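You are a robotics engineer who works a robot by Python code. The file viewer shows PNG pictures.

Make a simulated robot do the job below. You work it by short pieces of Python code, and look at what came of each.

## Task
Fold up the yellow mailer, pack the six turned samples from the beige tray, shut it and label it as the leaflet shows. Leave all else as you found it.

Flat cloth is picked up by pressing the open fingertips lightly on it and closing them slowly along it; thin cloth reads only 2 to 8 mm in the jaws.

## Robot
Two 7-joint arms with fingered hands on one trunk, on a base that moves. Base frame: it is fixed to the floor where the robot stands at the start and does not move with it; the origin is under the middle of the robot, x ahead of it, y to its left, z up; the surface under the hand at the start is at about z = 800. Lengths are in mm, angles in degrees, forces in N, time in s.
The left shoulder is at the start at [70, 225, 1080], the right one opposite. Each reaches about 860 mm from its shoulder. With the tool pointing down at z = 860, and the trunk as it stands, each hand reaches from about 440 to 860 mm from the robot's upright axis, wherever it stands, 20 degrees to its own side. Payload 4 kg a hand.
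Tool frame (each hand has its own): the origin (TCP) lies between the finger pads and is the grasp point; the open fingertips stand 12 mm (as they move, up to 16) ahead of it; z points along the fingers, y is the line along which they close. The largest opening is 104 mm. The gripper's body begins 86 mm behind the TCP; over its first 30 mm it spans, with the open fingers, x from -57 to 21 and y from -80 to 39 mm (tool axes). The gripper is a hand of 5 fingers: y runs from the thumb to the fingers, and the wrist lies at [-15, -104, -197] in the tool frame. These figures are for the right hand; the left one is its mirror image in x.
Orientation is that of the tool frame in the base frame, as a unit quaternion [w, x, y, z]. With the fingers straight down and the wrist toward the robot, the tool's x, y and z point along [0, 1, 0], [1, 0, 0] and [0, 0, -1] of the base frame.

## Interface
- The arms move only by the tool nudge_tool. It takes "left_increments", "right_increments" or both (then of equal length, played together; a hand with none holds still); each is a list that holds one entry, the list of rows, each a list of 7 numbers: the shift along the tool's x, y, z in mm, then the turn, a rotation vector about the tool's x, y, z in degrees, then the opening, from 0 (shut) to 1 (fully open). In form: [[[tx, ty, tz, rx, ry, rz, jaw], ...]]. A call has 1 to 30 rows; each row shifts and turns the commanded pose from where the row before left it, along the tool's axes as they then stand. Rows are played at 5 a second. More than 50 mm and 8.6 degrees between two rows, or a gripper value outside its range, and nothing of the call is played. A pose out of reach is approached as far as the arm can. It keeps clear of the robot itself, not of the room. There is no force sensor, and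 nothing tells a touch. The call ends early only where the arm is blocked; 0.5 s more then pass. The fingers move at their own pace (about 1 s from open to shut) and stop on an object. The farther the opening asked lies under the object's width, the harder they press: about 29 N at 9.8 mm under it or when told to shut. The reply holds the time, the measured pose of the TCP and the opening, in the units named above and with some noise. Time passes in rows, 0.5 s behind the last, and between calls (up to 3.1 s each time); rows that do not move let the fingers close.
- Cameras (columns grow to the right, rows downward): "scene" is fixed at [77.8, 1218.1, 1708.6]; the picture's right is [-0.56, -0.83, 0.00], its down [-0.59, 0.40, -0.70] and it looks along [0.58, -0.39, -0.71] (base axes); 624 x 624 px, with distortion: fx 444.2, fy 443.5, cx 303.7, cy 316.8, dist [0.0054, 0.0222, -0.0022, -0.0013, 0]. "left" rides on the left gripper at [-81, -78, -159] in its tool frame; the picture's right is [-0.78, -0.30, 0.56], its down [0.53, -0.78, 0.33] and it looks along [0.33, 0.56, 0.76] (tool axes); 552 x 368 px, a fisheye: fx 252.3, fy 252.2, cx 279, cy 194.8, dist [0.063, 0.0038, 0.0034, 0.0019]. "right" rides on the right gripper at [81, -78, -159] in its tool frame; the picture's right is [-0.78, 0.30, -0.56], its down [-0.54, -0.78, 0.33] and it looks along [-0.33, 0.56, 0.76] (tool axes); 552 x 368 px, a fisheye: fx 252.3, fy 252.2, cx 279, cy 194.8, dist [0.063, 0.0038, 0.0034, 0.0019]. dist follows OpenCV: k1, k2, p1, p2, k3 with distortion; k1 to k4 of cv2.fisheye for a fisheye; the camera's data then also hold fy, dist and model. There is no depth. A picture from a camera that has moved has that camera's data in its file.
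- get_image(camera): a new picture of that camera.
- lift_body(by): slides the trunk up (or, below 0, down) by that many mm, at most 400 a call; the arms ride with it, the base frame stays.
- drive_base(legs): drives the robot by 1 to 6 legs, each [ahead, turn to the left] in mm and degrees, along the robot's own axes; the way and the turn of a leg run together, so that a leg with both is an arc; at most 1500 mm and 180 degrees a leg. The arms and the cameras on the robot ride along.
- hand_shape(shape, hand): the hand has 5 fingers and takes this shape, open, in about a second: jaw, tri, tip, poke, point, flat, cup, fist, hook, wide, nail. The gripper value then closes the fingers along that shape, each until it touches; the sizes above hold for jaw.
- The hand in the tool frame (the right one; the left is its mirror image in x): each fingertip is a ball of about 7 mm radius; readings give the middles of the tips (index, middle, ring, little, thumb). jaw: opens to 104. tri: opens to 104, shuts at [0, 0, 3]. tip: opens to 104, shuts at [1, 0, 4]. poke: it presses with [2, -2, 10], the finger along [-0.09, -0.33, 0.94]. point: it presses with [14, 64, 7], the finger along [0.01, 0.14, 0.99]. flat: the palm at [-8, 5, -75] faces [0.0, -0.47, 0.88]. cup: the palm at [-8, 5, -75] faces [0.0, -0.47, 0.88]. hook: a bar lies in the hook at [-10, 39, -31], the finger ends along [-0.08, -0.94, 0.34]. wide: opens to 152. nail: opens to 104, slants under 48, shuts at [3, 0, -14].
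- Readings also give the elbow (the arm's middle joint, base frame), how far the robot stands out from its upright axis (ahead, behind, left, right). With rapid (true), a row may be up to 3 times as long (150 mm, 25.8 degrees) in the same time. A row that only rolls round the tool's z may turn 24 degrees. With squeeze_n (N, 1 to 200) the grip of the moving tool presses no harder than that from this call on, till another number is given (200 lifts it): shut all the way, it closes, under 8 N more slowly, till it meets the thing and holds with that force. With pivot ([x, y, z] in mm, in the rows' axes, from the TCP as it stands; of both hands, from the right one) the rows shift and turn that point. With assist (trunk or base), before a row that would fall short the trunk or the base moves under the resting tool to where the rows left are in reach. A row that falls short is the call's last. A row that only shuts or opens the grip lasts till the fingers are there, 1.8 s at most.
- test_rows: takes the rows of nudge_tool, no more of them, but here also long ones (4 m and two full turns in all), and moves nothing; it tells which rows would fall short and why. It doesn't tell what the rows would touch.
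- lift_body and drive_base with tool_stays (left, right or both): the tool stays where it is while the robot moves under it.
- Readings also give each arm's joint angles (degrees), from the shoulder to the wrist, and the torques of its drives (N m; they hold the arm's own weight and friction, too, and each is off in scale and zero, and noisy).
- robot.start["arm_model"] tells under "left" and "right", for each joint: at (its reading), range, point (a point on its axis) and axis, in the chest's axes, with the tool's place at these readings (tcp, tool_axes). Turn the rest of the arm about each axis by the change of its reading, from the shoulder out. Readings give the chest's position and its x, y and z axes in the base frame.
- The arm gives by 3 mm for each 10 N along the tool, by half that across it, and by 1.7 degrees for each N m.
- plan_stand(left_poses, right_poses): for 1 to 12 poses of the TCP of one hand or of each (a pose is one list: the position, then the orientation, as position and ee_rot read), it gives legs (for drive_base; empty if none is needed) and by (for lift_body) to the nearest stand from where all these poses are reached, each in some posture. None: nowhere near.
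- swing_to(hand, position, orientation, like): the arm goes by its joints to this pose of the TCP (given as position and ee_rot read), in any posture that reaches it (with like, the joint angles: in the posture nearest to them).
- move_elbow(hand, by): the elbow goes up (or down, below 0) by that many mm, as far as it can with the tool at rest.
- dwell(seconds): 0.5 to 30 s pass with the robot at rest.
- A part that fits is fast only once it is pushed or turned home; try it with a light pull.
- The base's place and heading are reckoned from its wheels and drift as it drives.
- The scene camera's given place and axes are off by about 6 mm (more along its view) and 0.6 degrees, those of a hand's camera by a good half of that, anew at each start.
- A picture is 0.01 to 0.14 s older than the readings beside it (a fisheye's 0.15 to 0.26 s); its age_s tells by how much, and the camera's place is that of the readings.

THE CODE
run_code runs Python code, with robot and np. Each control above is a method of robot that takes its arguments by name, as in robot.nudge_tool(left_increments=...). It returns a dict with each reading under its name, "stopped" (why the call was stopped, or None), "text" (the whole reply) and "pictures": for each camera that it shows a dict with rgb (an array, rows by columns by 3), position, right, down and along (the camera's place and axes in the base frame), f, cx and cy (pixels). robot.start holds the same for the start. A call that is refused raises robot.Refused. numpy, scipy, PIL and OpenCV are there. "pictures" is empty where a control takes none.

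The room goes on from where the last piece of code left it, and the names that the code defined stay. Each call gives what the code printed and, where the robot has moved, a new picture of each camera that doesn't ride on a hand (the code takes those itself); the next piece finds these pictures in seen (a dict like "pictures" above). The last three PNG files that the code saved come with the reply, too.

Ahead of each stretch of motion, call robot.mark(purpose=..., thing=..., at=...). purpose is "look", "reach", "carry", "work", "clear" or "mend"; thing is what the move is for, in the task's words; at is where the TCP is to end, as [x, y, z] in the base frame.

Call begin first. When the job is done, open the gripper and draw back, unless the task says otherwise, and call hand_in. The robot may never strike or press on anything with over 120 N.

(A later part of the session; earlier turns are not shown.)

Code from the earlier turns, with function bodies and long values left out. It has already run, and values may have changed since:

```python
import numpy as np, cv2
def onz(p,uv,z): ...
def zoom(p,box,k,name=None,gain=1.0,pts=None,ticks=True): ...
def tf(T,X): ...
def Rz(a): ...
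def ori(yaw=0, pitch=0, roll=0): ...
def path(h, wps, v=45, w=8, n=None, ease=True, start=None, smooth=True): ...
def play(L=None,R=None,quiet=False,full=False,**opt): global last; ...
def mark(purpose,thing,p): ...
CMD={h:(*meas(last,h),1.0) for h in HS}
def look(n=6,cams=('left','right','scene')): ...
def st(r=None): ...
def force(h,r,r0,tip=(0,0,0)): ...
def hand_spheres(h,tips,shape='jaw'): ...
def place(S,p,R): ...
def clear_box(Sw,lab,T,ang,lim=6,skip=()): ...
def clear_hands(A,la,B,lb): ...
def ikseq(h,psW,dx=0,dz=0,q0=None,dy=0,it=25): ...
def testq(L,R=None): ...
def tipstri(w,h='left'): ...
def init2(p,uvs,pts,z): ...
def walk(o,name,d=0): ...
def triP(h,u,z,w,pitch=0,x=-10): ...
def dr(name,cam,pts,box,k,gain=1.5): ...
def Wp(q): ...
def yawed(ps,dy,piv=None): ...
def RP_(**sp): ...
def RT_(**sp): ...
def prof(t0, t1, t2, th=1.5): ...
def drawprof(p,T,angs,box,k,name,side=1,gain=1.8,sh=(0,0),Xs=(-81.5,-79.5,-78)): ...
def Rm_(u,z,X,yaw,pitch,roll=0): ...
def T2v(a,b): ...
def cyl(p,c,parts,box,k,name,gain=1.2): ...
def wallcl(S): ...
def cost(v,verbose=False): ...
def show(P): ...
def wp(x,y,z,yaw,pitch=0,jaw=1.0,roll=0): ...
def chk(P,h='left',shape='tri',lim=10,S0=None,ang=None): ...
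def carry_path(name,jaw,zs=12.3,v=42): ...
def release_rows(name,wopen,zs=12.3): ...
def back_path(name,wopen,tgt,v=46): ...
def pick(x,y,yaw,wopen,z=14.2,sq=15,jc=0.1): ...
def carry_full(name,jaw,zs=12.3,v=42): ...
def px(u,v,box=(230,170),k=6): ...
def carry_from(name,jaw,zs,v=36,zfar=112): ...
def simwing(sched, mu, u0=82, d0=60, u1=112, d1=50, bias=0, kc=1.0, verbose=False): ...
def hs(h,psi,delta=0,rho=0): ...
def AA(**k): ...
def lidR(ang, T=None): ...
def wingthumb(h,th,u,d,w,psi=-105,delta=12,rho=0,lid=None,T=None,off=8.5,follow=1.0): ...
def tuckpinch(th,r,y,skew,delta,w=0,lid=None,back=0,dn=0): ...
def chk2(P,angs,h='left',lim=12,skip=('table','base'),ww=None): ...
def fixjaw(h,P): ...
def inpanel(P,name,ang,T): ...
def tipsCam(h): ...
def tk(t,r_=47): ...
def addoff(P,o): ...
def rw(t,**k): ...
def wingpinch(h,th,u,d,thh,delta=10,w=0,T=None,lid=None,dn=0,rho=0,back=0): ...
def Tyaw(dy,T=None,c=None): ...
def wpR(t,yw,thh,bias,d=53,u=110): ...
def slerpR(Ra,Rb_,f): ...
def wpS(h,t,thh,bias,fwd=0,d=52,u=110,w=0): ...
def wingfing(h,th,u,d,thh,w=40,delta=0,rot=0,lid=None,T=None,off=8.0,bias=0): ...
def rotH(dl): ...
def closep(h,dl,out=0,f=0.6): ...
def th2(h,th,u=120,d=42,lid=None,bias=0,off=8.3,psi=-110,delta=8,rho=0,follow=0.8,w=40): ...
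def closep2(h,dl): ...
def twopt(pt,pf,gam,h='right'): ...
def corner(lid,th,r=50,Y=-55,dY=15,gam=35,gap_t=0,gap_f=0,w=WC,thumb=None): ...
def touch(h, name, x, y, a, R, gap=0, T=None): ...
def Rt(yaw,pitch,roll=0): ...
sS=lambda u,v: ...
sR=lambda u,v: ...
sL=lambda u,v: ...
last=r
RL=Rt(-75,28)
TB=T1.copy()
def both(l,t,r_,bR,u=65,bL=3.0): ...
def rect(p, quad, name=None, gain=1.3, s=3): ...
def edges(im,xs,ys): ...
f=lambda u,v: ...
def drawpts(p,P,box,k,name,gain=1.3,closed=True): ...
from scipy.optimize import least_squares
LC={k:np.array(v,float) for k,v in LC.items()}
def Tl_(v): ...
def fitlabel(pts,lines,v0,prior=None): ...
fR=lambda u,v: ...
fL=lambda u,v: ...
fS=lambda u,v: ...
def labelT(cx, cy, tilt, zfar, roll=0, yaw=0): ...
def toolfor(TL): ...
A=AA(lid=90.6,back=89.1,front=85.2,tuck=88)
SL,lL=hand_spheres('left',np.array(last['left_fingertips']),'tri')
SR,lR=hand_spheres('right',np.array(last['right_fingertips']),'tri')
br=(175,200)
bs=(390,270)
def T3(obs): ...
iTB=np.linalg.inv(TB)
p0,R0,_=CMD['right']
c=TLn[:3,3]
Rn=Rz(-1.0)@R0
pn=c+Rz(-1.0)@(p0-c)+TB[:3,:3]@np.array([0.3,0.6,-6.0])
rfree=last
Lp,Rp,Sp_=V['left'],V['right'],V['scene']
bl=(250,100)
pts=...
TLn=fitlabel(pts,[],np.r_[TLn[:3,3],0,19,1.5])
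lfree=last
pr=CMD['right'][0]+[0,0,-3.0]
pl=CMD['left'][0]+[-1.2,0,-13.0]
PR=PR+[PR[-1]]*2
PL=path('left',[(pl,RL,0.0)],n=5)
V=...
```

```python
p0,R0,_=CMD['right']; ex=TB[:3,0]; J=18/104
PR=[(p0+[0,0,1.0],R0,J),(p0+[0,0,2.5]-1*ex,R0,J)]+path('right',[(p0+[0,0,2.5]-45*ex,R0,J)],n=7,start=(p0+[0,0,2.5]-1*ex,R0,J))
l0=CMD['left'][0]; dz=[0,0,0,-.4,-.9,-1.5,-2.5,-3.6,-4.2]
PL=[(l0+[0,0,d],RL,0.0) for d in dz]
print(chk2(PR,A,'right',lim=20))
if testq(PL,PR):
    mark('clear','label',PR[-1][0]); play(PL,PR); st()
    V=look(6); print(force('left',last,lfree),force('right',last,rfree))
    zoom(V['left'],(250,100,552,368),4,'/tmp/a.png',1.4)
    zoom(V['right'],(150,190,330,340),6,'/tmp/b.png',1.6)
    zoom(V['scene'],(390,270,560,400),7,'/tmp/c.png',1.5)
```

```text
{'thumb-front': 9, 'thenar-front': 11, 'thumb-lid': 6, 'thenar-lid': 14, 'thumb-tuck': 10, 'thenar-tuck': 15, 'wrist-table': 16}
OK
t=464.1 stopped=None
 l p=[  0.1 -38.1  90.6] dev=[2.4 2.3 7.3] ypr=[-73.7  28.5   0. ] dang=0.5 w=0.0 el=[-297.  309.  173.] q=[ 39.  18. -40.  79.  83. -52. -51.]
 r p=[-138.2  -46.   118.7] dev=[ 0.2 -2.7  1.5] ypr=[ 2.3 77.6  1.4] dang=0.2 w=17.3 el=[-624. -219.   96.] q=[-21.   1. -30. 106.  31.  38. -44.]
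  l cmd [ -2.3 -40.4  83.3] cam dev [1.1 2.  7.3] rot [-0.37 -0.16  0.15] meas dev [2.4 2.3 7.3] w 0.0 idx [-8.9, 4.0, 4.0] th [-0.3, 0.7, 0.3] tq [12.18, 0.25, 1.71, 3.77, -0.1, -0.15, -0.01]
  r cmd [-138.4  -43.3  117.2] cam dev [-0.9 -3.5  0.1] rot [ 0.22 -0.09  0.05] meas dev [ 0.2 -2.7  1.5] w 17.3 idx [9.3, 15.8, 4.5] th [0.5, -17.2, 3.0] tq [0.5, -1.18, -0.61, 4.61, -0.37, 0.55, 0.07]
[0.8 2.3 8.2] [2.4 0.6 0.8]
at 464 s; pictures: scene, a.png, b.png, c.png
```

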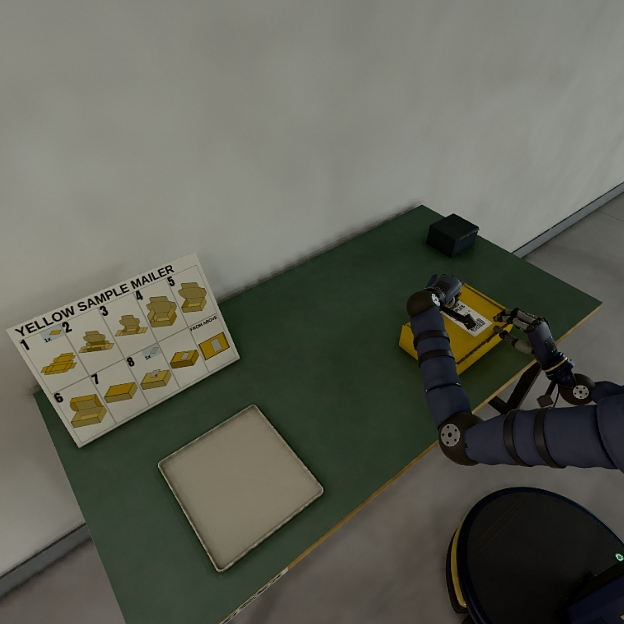

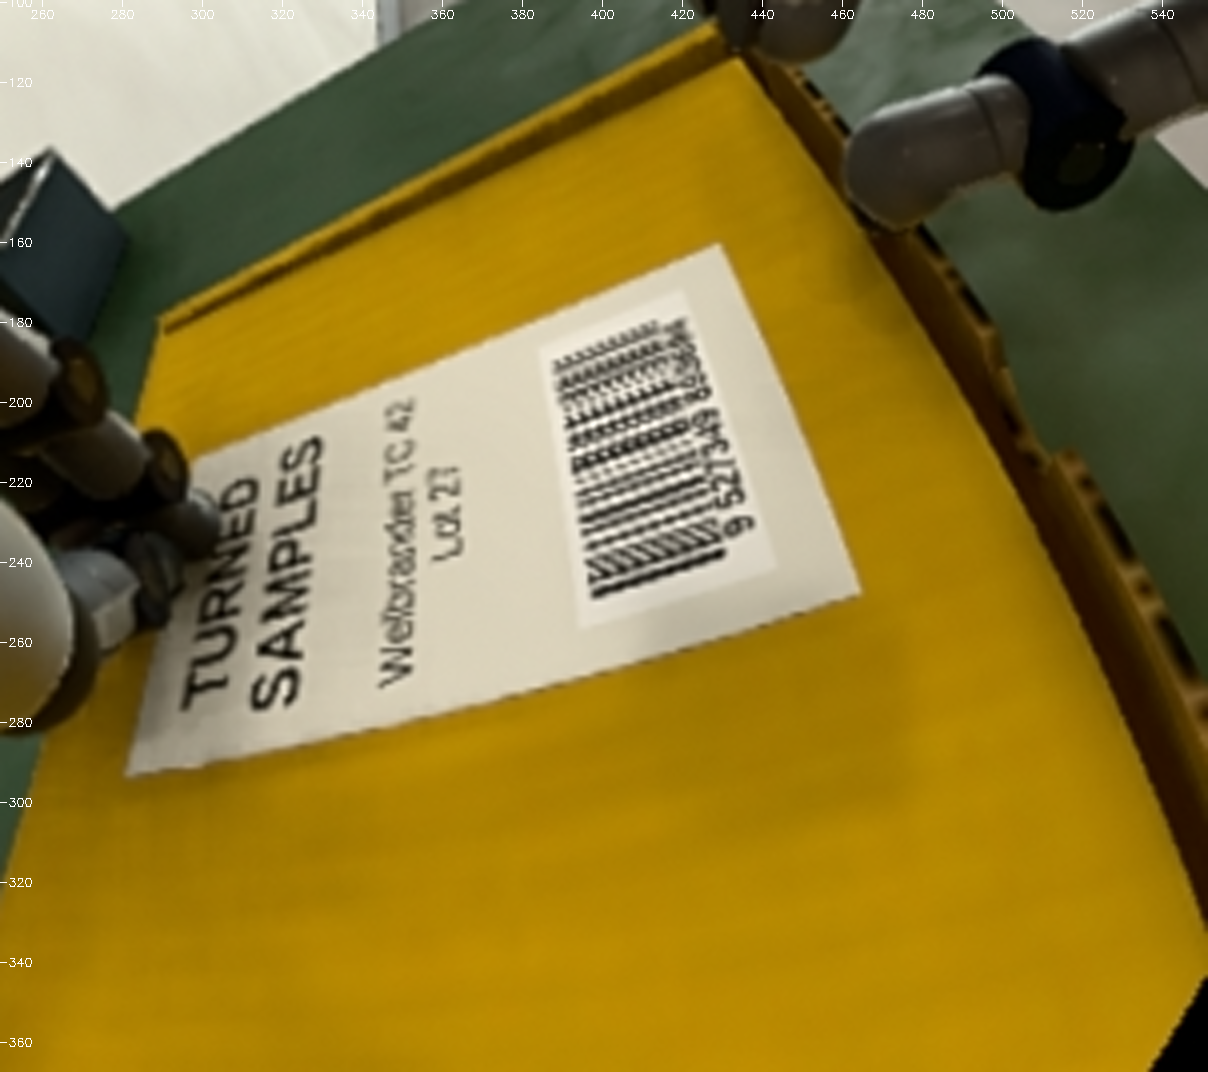

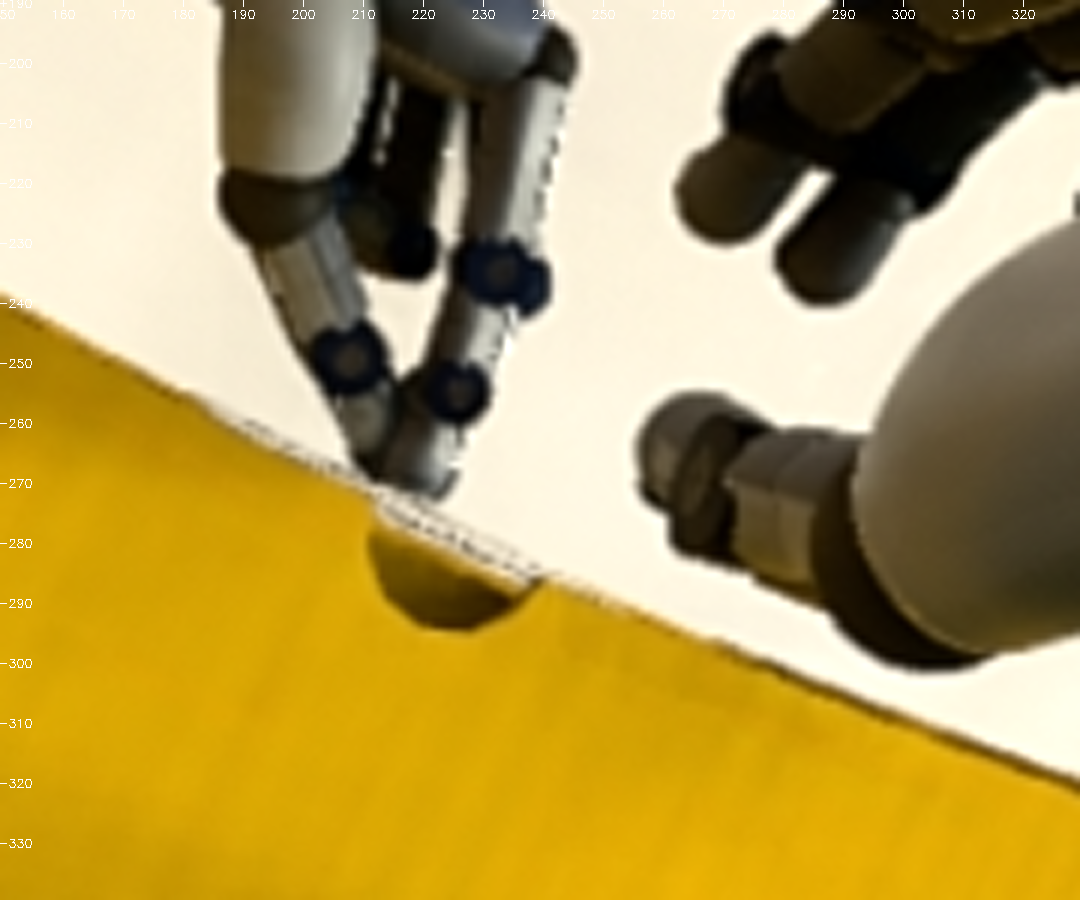

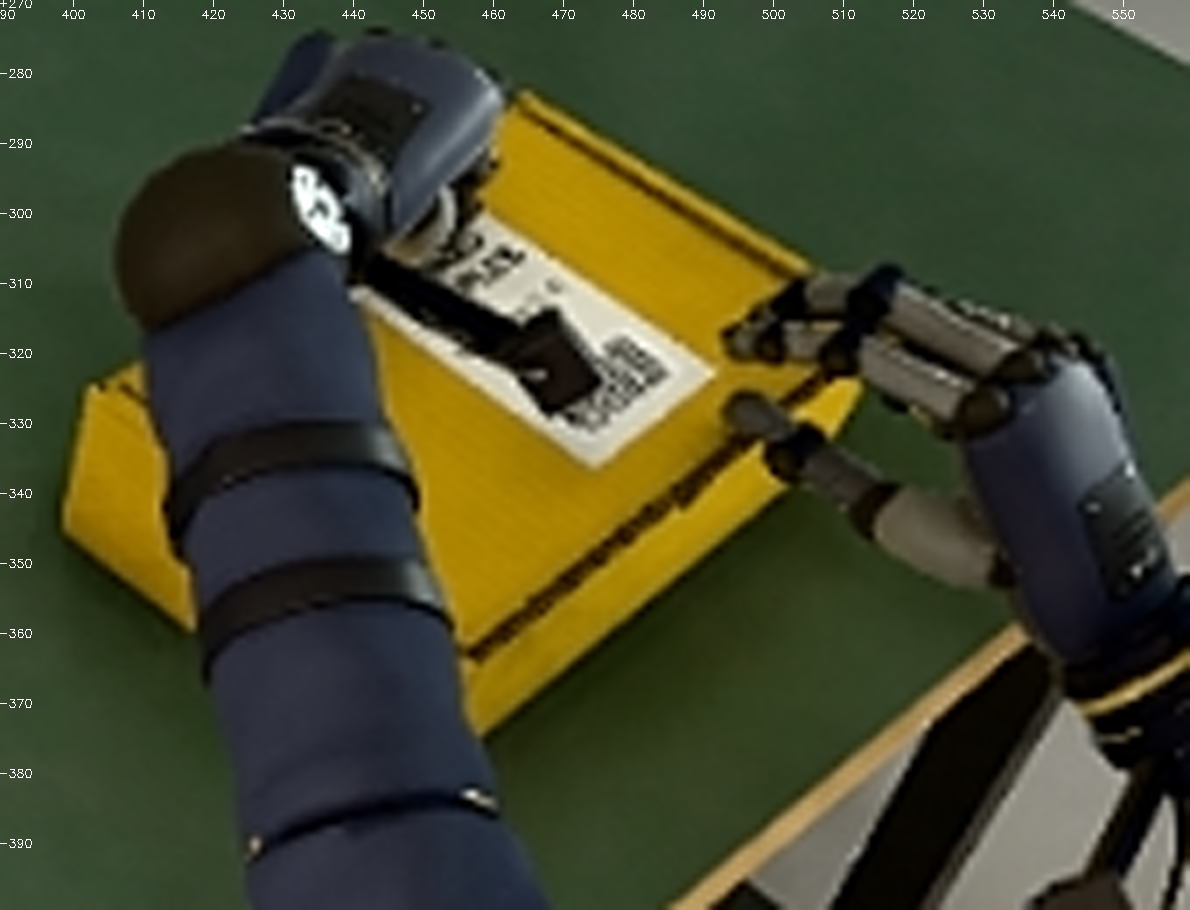

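```python
Lp,Rp,Sp_=V['left'],V['right'],V['scene']
print('NR',T3([(Lp,np.array(px(721,241,bl,4))),(Sp_,np.array(px(717,375,bs,7)))]))
print('NL',T3([(Lp,np.array(px(863,594,bl,4))),(Sp_,np.array(px(594,469,bs,7)))]))
for z in (79.5,77.5):
  for n_,(u,v) in dict(hinge0=(140,400),hinge2=(0,900),FL=(124,777),NR=(721,241),NL=(863,594),edgeR=(200,455),lidFR=(739,57),lidBR=(165,336),front=(1040,530),front2=(1205,930)).items():
    print(z,n_,np.round(tf(iTB,onz(Lp,px(u,v,bl,4),z)),1))
for n_,(u,v) in dict(NR=(717,375),NL=(594,469),wallBR=(524,90),wallBL=(90,385),FL=(467,657)).items(): print('scene',n_,np.round(tf(iTB,onz(Sp_,px(u,v,bs,7),79.5)),1))
```

```text
NR (array([-58.3, -52.8,  76.4]), [array([0.3, 0.1]), array([-0. , -0.1])])
NL (array([-57.8,  22.9,  76.9]), [array([ 0.3, -1. ]), array([-0.2,  0.1])])
79.5 hinge0 [[ 81.4 -89.6  78. ]]
79.5 hinge2 [[81.2 41.6 78. ]]
79.5 FL [[58.3 20.7 78. ]]
79.5 NR [[-58.1 -50.9  78. ]]
79.5 NL [[-57.5  24.1  78. ]]
79.5 edgeR [[ 56.3 -57.1  78. ]]
79.5 lidFR [[ -79.6 -106.    78. ]]
79.5 lidBR [[  78.4 -114.3   78. ]]
79.5 front [[-79.5  24.5  78. ]]
79.5 front2 [[-78.7  71.3  78. ]]
77.5 hinge0 [[ 83.9 -93.   76. ]]
77.5 hinge2 [[83.7 40.6 76. ]]
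77.5 FL [[60.3 19.3 76. ]]
77.5 NR [[-58.2 -53.6  76. ]]
77.5 NL [[-57.5  22.8  76. ]]
77.5 edgeR [[ 58.3 -59.9  76. ]]
77.5 lidFR [[ -80.1 -109.6   76. ]]
77.5 lidBR [[  80.8 -118.1   76. ]]
77.5 front [[-79.9  23.2  76. ]]
77.5 front2 [[-79.1  70.8  76. ]]
scene NR [[-59.1 -50.9  78. ]]
scene NL [[-58.5  23.5  78. ]]
scene wallBR [[  84.6 -129.5   78. ]]
scene wallBL [[ 84.8 131.2  78. ]]
scene FL [[-83.  129.2  78. ]]
at 464 s; pictures: none, as the robot has not moved
```

```python
l0=CMD['left'][0]
def Lb(x,y,z): p=tf(TB,np.array([x,y,0.]))-np.array([1.0,0.6,0]); p[2]=z; return p
c0=Lb(1,-13,0)
PL=[(l0+[0,0,6],RL,0.0),(l0+[-2,0,14],RL,0.0)]+path('left',[((l0+c0)/2*[1,1,0]+[0,0,103],RL,0.0),(c0+[2,0,96],RL,0.0)],n=4,start=(l0+[-2,0,14],RL,0.0),ease=False)+[(c0+[0,0,z],RL,0.0) for z in (90,86,83,81,81,81)]
p0,R0,j0=CMD['right']
wr=[(p0+[-10,-45,45],slerpR(R0,ori(12,62),0.3),0.35),(np.array([-150,-270,230.]),ori(12,62),1.0)]
PR=fixjaw('right',path('right',wr,n=len(PL)))
for (p,R,j),(p2,R2,j2) in zip(PL,PR):
    S2,l2=hand_spheres('right',tipstri(j2*104,'right'),'tri')
    print(np.round(tf(iTB,p),1),np.round(p2),round(j2,2),clear_hands(place(SL,p,R),lL,place(S2,p2,R2),l2),clear_box(place(S2,p2,R2),l2,TB,A,lim=15))
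print(ikseq('right',PR),ikseq('left',PL)); ok=testq(PL,PR)
```

```text
[ 53.4 -18.9  87.8] [-140.  -49.  124.] 0.17 (100, 'palm', 'index') {}
[ 51.4 -18.9  95.8] [-144.  -62.  139.] 0.25 (101, 'palm', 'index') {}
[ 38.9 -17.6 100.2] [-148.  -80.  156.] 0.32 (96, 'palm', 'index') {}
[ 26.5 -16.2 101.5] [-149.  -99.  169.] 0.39 (95, 'palm', 'index') {}
[ 14.2 -14.9  99.7] [-149. -120.  181.] 0.47 (100, 'index', 'index') {}
[  2.  -13.6  94.5] [-149. -142.  193.] 0.55 (114, 'index', 'index') {}
[ -0.  -13.6  88.5] [-150. -165.  203.] 0.63 (137, 'index', 'index') {}
[ -0.  -13.6  84.5] [-150. -189.  213.] 0.72 (162, 'index', 'index') {}
[ -0.  -13.6  81.5] [-150. -214.  220.] 0.8 (188, 'index', 'index') {}
[ -0.  -13.6  79.5] [-150. -240.  226.] 0.9 (214, 'index', 'index') {}
[ -0.  -13.6  79.5] [-150. -260.  229.] 1.0 (233, 'index', 'index') {}
[ -0.  -13.6  79.5] [-150. -270.  230.] 1.0 (242, 'index', 'index') {}
(array([ 30,  28, 112,   4,  56,  60,  86]), np.float64(0.0), array([-36,  85, -11, 139, 107,  55, -51]), array([-530., -553.,  372.])) (array([100,  41, 103,  51,  81,  63, 121]), np.float64(0.0), array([ 34,  24, -44,  92,  80, -47, -44]), array([-328.,  344.,  162.]))
OK
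at 464 s; pictures: scene
```

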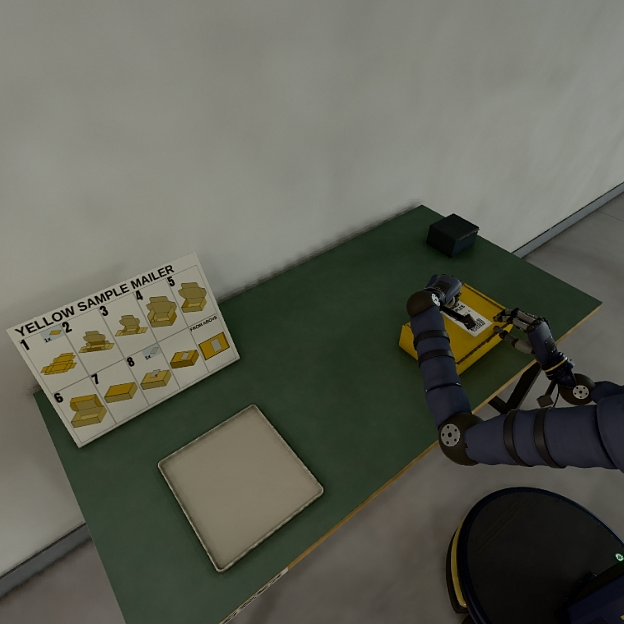

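```python
wr=[(p0+[-2,-50,42],slerpR(R0,ori(0,68),0.3),0.35),(np.array([-95,-320,190.]),ori(0,68),1.0)]
PR=fixjaw('right',path('right',wr,n=len(PL)))
for (p,R,j),(p2,R2,j2) in zip(PL,PR):
    S2,l2=hand_spheres('right',tipstri(j2*104,'right'),'tri')
    print(np.round(p2),round(j2,2),clear_hands(place(SL,p,R),lL,place(S2,p2,R2),l2),clear_box(place(S2,p2,R2),l2,TB,A,lim=25))
m=ikseq('right',PR); print(m)
if m[0].min()>8 and testq(PL,PR):
    mark('work','label',PL[-1][0]); play(PL,PR); st()
    V=look(6); print(force('left',last,lfree))
    zoom(V['left'],(150,100,552,368),3,'/tmp/a.png',1.4)
    zoom(V['scene'],(390,270,560,400),7,'/tmp/c.png',1.5)
```

```text
[-139.  -51.  125.] 0.17 (99, 'palm', 'index') {'thumb-front': 21, 'thumb-lid': 22, 'thumb-tuck': 23}
[-140.  -67.  142.] 0.26 (98, 'palm', 'index') {}
[-140.  -90.  158.] 0.34 (94, 'palm', 'index') {}
[-140. -115.  165.] 0.42 (98, 'index', 'index') {}
[-138. -141.  171.] 0.5 (108, 'index', 'index') {}
[-134. -167.  177.] 0.58 (126, 'index', 'index') {}
[-129. -195.  181.] 0.66 (152, 'index', 'index') {}
[-123. -223.  185.] 0.74 (180, 'index', 'index') {}
[-115. -253.  188.] 0.83 (209, 'index', 'index') {}
[-106. -284.  189.] 0.91 (238, 'index', 'thumb') {}
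[ -99. -308.  190.] 1.0 (260, 'index', 'cam') {}
[ -95. -320.  190.] 1.0 (265, 'index', 'cam') {}
(array([ 42,  28, 113,  15,  69,  76,  99]), np.float64(0.0), array([-24,  45,  -5, 124,  95,  30, -60]), array([-602., -457.,  188.]))
OK
t=467.0 stopped=None
 l p=[-55.7 -35.9  88.4] dev=[0.1 0.5 7.4] ypr=[-73.8  28.5   0.1] dang=0.5 w=0.0 el=[-331.  338.  156.] q=[ 32.  23. -41.  93.  78. -50. -44.]
 r p=[ -93.8 -321.8  191.6] dev=[ 1.2 -1.8  1.6] ypr=[-0.  68.4  0.1] dang=0.4 w=97.5 el=[-622. -338.  116.] q=[-22.  20.  11. 124.  52.   3. -30.]
  l cmd [-55.8 -36.5  81. ] cam dev [1.7 0.8 7.8] rot [-0.46 -0.3   0.05] meas dev [0.1 0.5 7.4] w 0.0 idx [-10.1, 2.6, 4.3] th [0.0, -0.5, -0.4] tq [10.76, 2.04, 2.06, 2.72, -0.39, -0.11, -0.07]
  r cmd [ -95. -320.  190.] cam dev [-0.9 -4.   1. ] rot [-0.08  0.23  0.04] meas dev [ 1.2 -1.8  1.6] w 97.5 idx [7.9, 58.1, 2.4] th [-0.2, -59.5, 2.0] tq [1.15, 6.92, 3.42, 4.97, -0.11, 0.6, 0.02]
[-0.8  1.3 10. ]
at 472 s; pictures: scene, a.png, c.png
```

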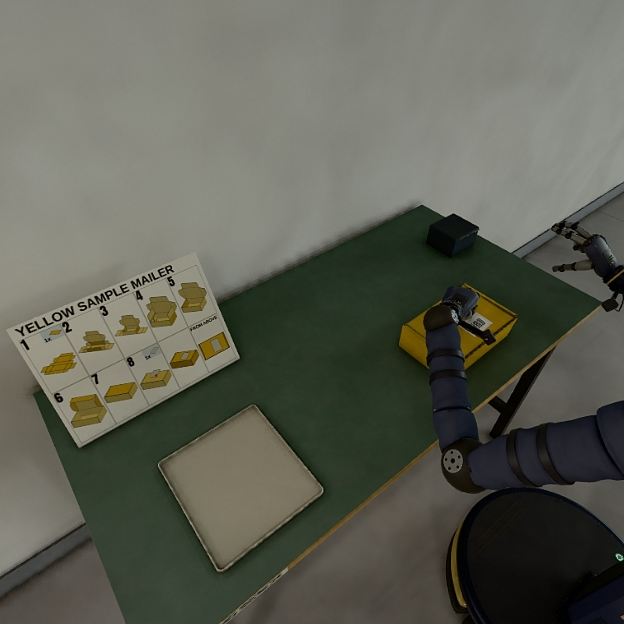

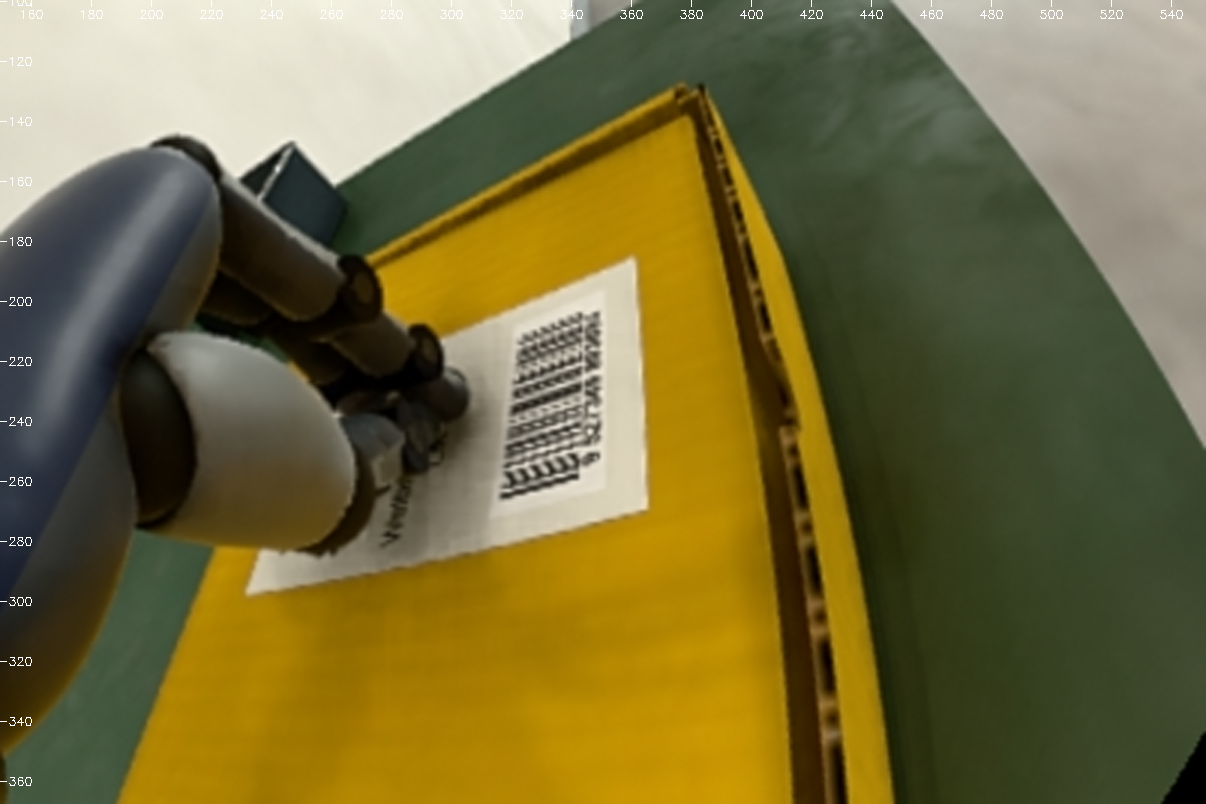

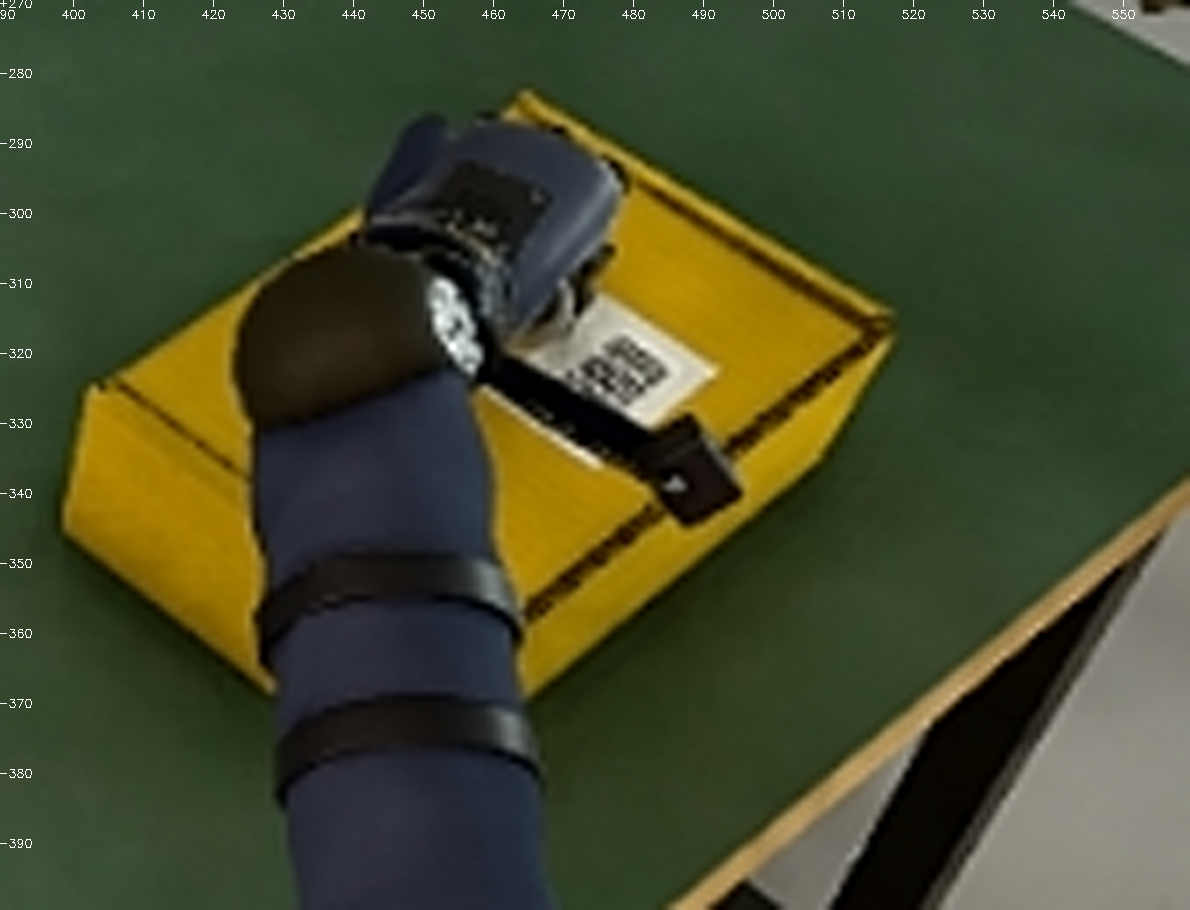

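```python
Vc=V
l0=CMD['left'][0]; c0=Lb(-38,-13,0)
PL=[(l0+[0,0,7],RL,0.0),(l0+[-2,0,15],RL,0.0)]+path('left',[((l0+c0)/2*[1,1,0]+[0,0,100],RL,0.0),(c0+[2,0,95],RL,0.0)],n=3,start=(l0+[-2,0,15],RL,0.0),ease=False)+[(c0+[0,0,z],RL,0.0) for z in (89,85,82,80.3,80.3,80.3)]
if testq(PL,None):
    mark('work','label',PL[-1][0]); play(PL,None); st()
    V=look(6); print(force('left',last,lfree))
    zoom(V['left'],(150,100,552,368),3,'/tmp/a.png',1.4)
    zoom(V['scene'],(390,270,560,400),7,'/tmp/c.png',1.5)
```

```text
OK
t=476.7 stopped=None
 l p=[-92.1 -35.7  88.3] dev=[2.7 1.9 8. ] ypr=[-73.8  28.5   0.1] dang=0.5 w=0.0 el=[-352.  353.  149.] q=[ 28.  26. -42. 102.  74. -48. -38.]
 r p=[ -93.3 -322.1  191.1] dev=[ 1.7 -2.1  1.1] ypr=[ 0.1 68.  -0. ] dang=0.1 w=97.5 el=[-622. -334.  111.] q=[-22.  19.  11. 124.  52.   2. -30.]
  l cmd [-94.8 -37.5  80.3] cam dev [2.  1.6 6.9] rot [-0.43 -0.36  0.03] meas dev [2.7 1.9 8. ] w 0.0 idx [-9.8, 4.0, 3.5] th [-0.1, -0.5, 1.5] tq [9.16, 2.87, 2.28, 3.46, -0.15, -0.24, 0.04]
  r cmd [ -95. -320.  190.] cam dev [ 0.6 -3.  -0. ] rot [-0.05  0.08  0.04] meas dev [ 1.7 -2.1  1.1] w 97.5 idx [7.9, 58.1, 2.4] th [-0.2, -59.5, 2.0] tq [0.78, 7.69, 3.25, 4.69, -0.03, 0.63, 0.05]
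[0.9 0.1 8.9]
at 482 s; pictures: scene, a.png, c.png
```

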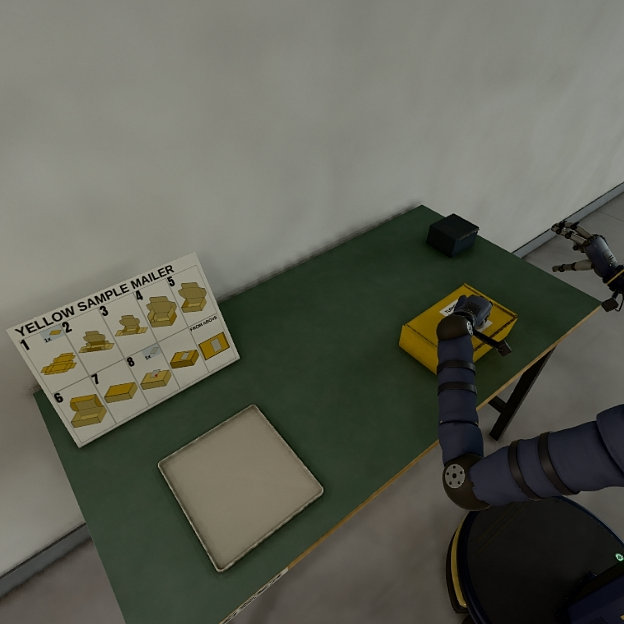

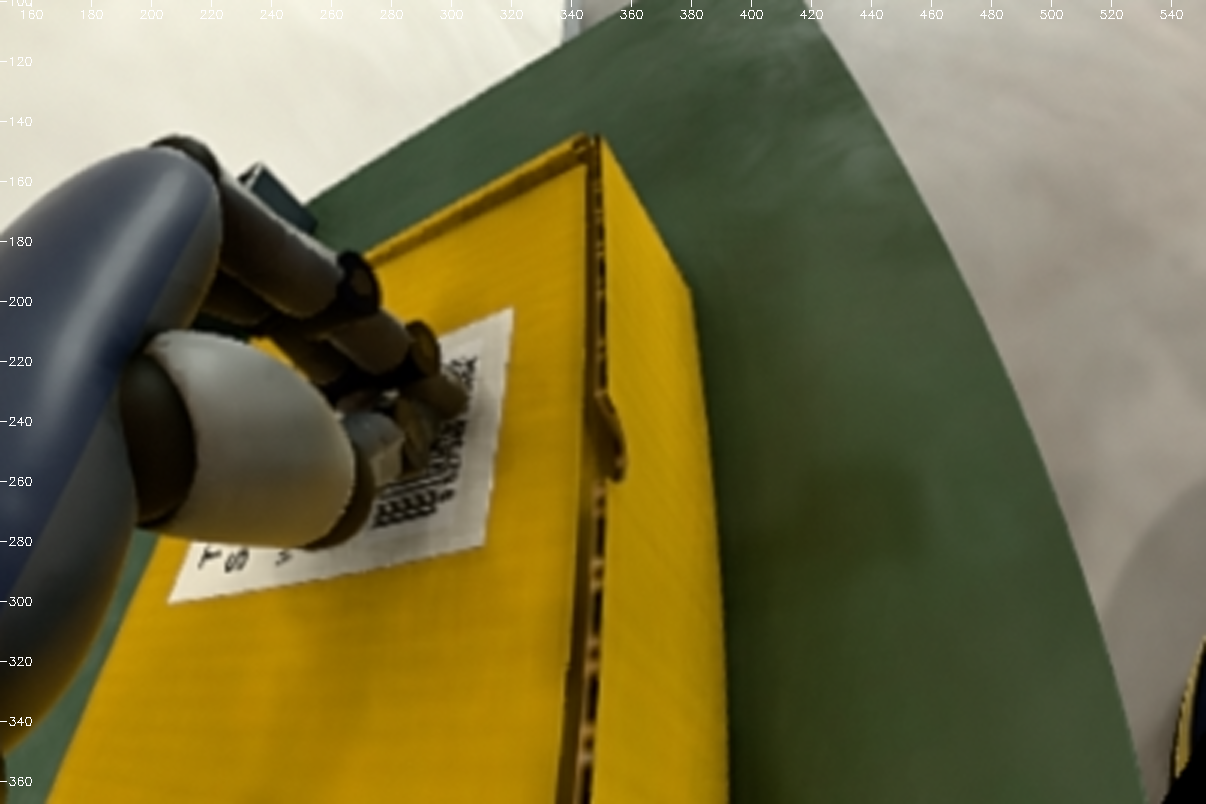

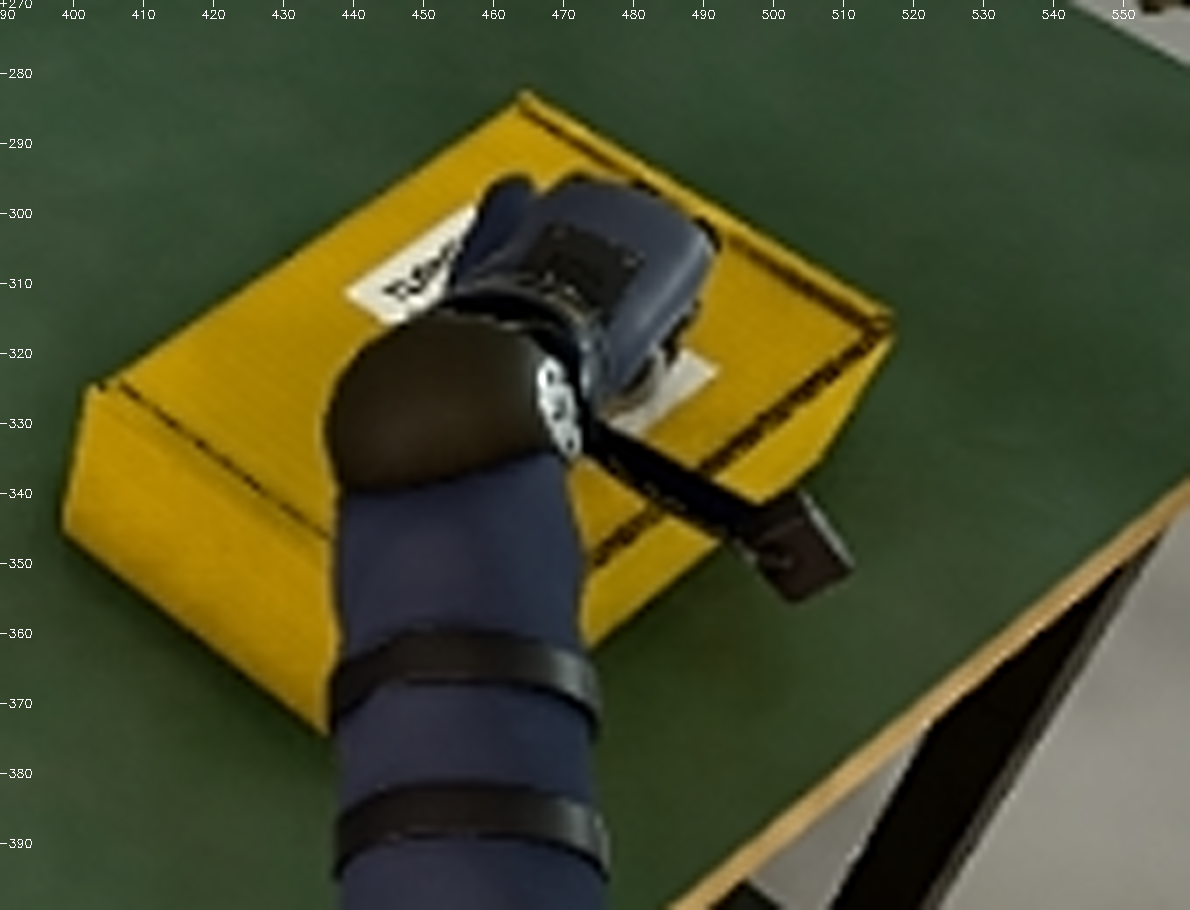

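```python
Vn=V
l0=CMD['left'][0]; ey=TB[:3,1]; ex=TB[:3,0]
PL=[(l0+[1,0,2.0],RL,0.0),(l0+[1.5,0,3.4]-1.0*ey,RL,0.0),(l0+[1.5,0,3.6]-3.0*ey,RL,0.0),(l0+[1.5,0,3.6]-5.0*ey,RL,0.0)]
if testq(PL,None):
    mark('work','label',PL[-1][0]); play(PL,None); st()
    V=look(8); print(force('left',last,lfree))
    zoom(V['left'],(150,100,552,368),3,'/tmp/a.png',1.4)
    zoom(V['scene'],(390,270,560,400),7,'/tmp/c.png',1.5)
import cv2
def shift(a,b,box):
    g=lambda p: cv2.GaussianBlur(p['rgb'].astype(np.float32).mean(2),(0,0),0.7)
    A_,B_=g(a),g(b); x0,y0,x1,y1=box; yy,xx=np.mgrid[y0:y1,x0:x1].astype(np.float32); t=A_[y0:y1,x0:x1]
    from scipy.ndimage import map_coordinates as mc
    s=least_squares(lambda v:(mc(B_,[yy+v[1],xx+v[0]],order=3)*v[2]+v[3]-t).ravel(),[0,0,1,0],diff_step=None,x_scale=[1,1,.1,10]); return np.round(s.x[:2],2)
for n_,b in dict(labelFL=(434,305,444,316),labelNR=(488,318,497,328),boxBR=(459,278,471,290),boxFR=(510,310,522,322),boxBL=(396,319,408,331),boxBLlow=(394,339,404,350)).items(): print(n_,shift(Vn['scene'],V['scene'],b))
```

```text
OK
t=485.6 stopped=None
 l p=[-91.4 -39.2  88.9] dev=[1.8 3.3 5. ] ypr=[-73.7  28.2  -0.1] dang=0.2 w=0.0 el=[-347.  353.  150.] q=[ 29.  26. -43. 101.  74. -48. -38.]
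 r p=[ -93.7 -322.5  191.8] dev=[ 1.3 -2.5  1.8] ypr=[ 0.1 68.  -0. ] dang=0.1 w=97.5 el=[-622. -334.  111.] q=[-22.  19.  11. 124.  52.   2. -30.]
  l cmd [-93.2 -42.5  83.9] cam dev [1.2 1.5 3.5] rot [-0.18 -0.04  0.06] meas dev [1.8 3.3 5. ] w 0.0 idx [-9.8, 4.0, 3.5] th [-0.1, -0.5, 1.5] tq [12.14, 0.95, 3.34, 4.72, 0.16, 0.51, 0.06]
  r cmd [ -95. -320.  190.] cam dev [-0.3 -2.8  0.7] rot [-0.02  0.06  0.05] meas dev [ 1.3 -2.5  1.8] w 97.5 idx [7.9, 58.1, 2.4] th [-0.2, -59.5, 2.0] tq [0.89, 6.89, 3.16, 4.65, -0.02, 0.69, 0.05]
[-0.6  2.1  5.4]
labelFL [-0.    0.04]
labelNR [-0.   -0.02]
boxBR [ 0. -0.]
boxFR [ 0. -0.]
boxBL [ 0.   -0.06]
boxBLlow [ 0.01 -0.1 ]
at 493 s; pictures: scene, a.png, c.png
```

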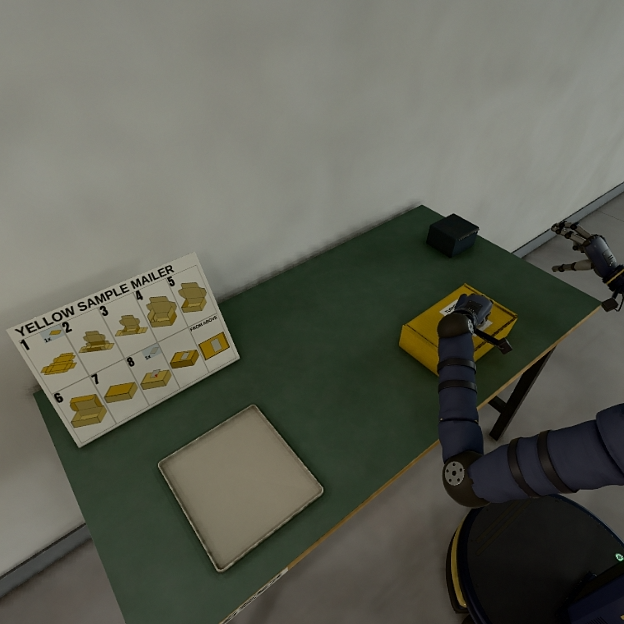

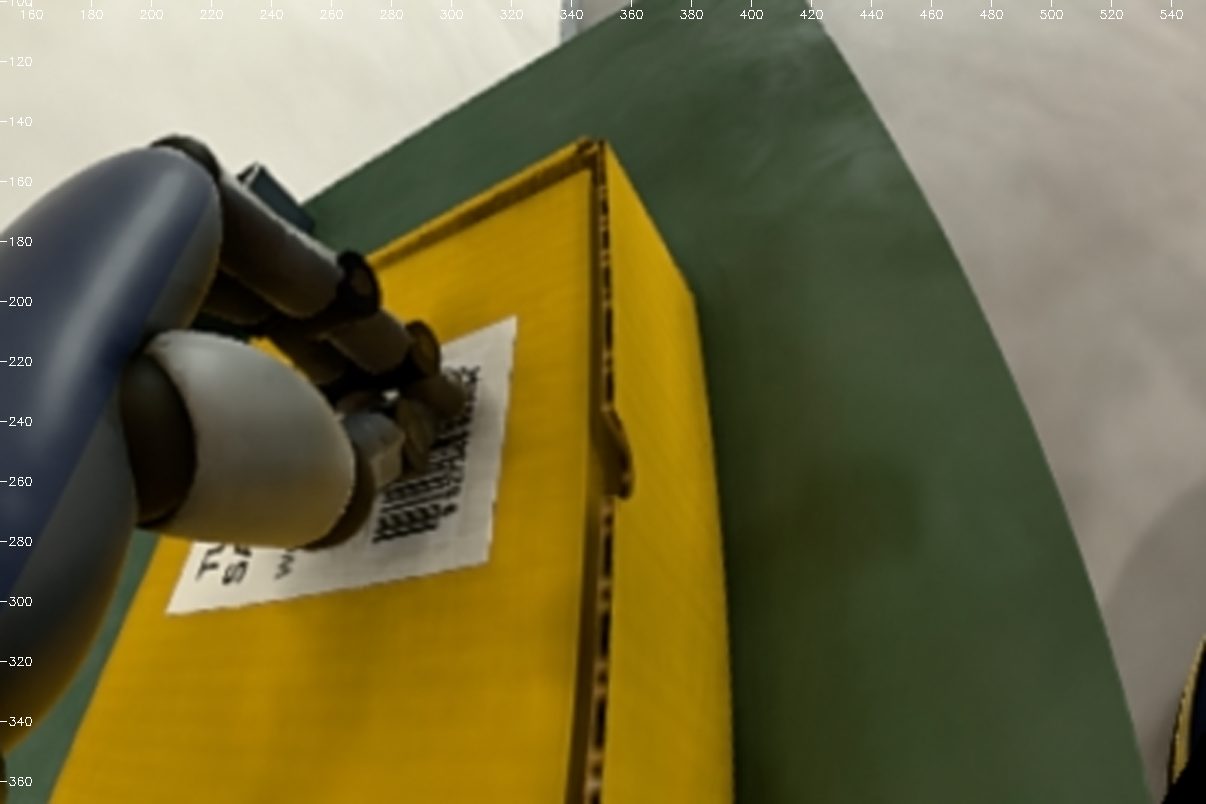

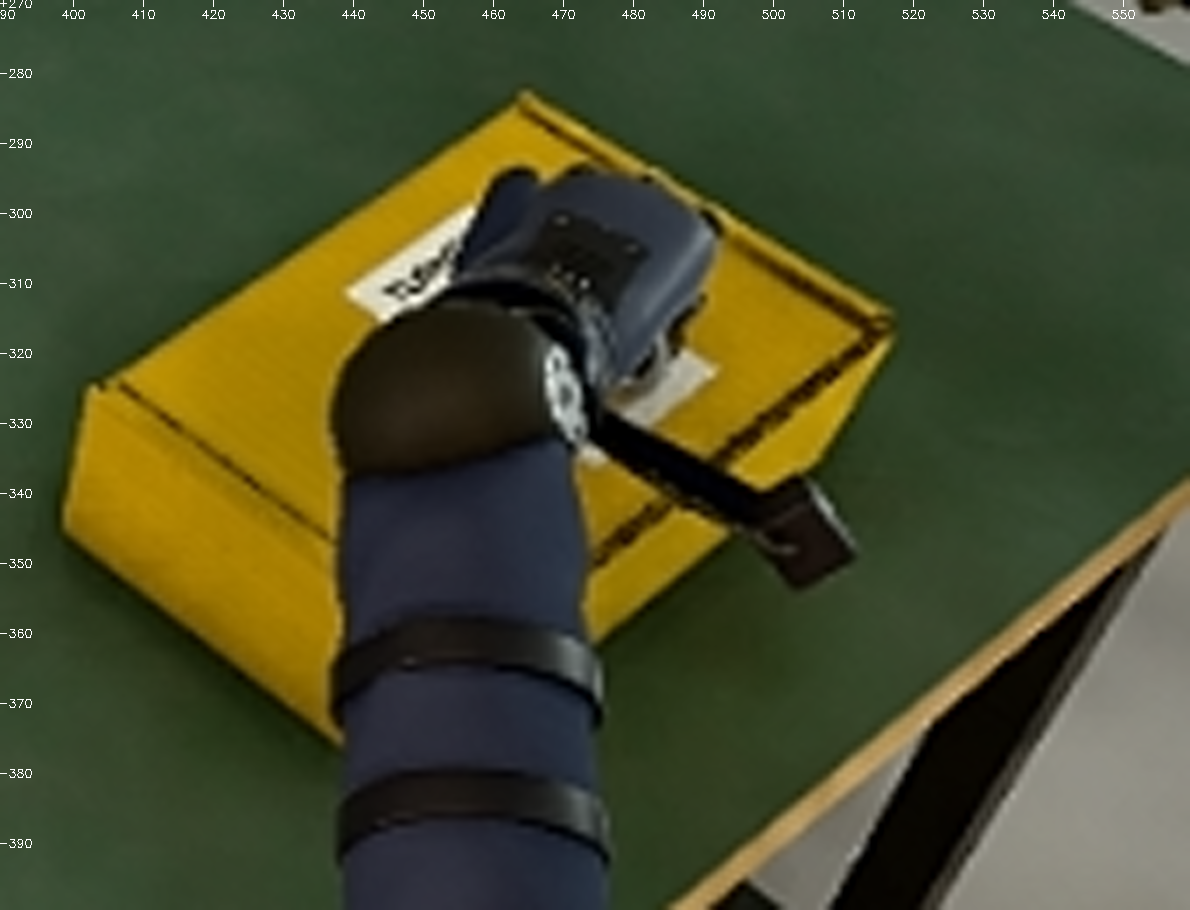

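```python
l0=CMD['left'][0]
Re=ori(-55,35)
PL=[(l0+[0,2,8],RL,0.0)]+fixjaw('left',path('left',[(l0+[0,20,60],slerpR(RL,Re,0.15),0.25),(np.array([-70,235,215.]),Re,1.0)],n=11,start=(l0+[0,2,8],RL,0.0)))
for p,R,j in PL:
    S2,l2=hand_spheres('left',tipstri(j*104,'left'),'tri'); print(np.round(p),round(j,2),clear_box(place(S2,p,R),l2,TB,A,lim=25))
m=ikseq('left',PL); print(m)
if m[0].min()>8 and testq(PL,None):
    mark('clear','mailer',PL[-1][0]); play(PL,None); st()
    V=look(8)
    zoom(V['left'],(0,0,552,368),2,'/tmp/a.png',1.4)
    zoom(V['scene'],(390,270,560,400),7,'/tmp/c.png',1.5)
```

```text
[-93. -41.  92.] 0.0 {'thumb-lid': -2, 'middle-lid': 5, 'index-lid': 5}
[-93. -38. 105.] 0.06 {'thumb-lid': 10, 'middle-lid': 20, 'index-lid': 20}
[-93. -29. 133.] 0.18 {}
[-93. -14. 153.] 0.32 {}
[-92.   7. 168.] 0.44 {}
[-90.  32. 181.] 0.56 {}
[-88.  62. 192.] 0.67 {}
[-84.  97. 202.] 0.77 {}
[-80. 136. 209.] 0.86 {}
[-76. 181. 213.] 0.94 {}
[-72. 217. 215.] 1.0 {}
[-70. 235. 215.] 1.0 {}
(array([ 75,  49, 104,  26,  63,  61, 129]), np.float64(0.0), array([  9,  51,   1, 111, 101, -54, -43]), array([-453.,  481.,  208.]))
OK
t=497.6 stopped=None
 l p=[-67.1 237.1 217.3] dev=[2.9 2.1 2.3] ypr=[-55.1  34.8   0.3] dang=0.4 w=96.6 el=[-451.  494.  232.] q=[ 10.  56.  -3. 111. 105. -50. -44.]
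 r p=[ -93.4 -322.5  191.5] dev=[ 1.6 -2.5  1.5] ypr=[-0.  67.9  0. ] dang=0.2 w=97.5 el=[-622. -334.  111.] q=[-22.  19.  11. 124.  52.   2. -30.]
  l cmd [-70. 235. 215.] cam dev [2.3 0.4 2.4] rot [ 0.4  -0.2  -0.08] meas dev [2.9 2.1 2.3] w 96.6 idx [-9.3, 58.9, 2.8] th [0.3, -58.8, 2.2] tq [10.37, 11.73, 6.12, 4.23, 0.56, 0.83, 0.14]
  r cmd [ -95. -320.  190.] cam dev [ 0.1 -3.   0.4] rot [-0.03  0.08  0.05] meas dev [ 1.6 -2.5  1.5] w 97.5 idx [7.9, 58.1, 2.4] th [-0.2, -59.5, 2.0] tq [1.12, 6.69, 3.24, 4.76, -0.06, 0.61, 0.02]
at 504 s; pictures: scene, a.png, c.png
```

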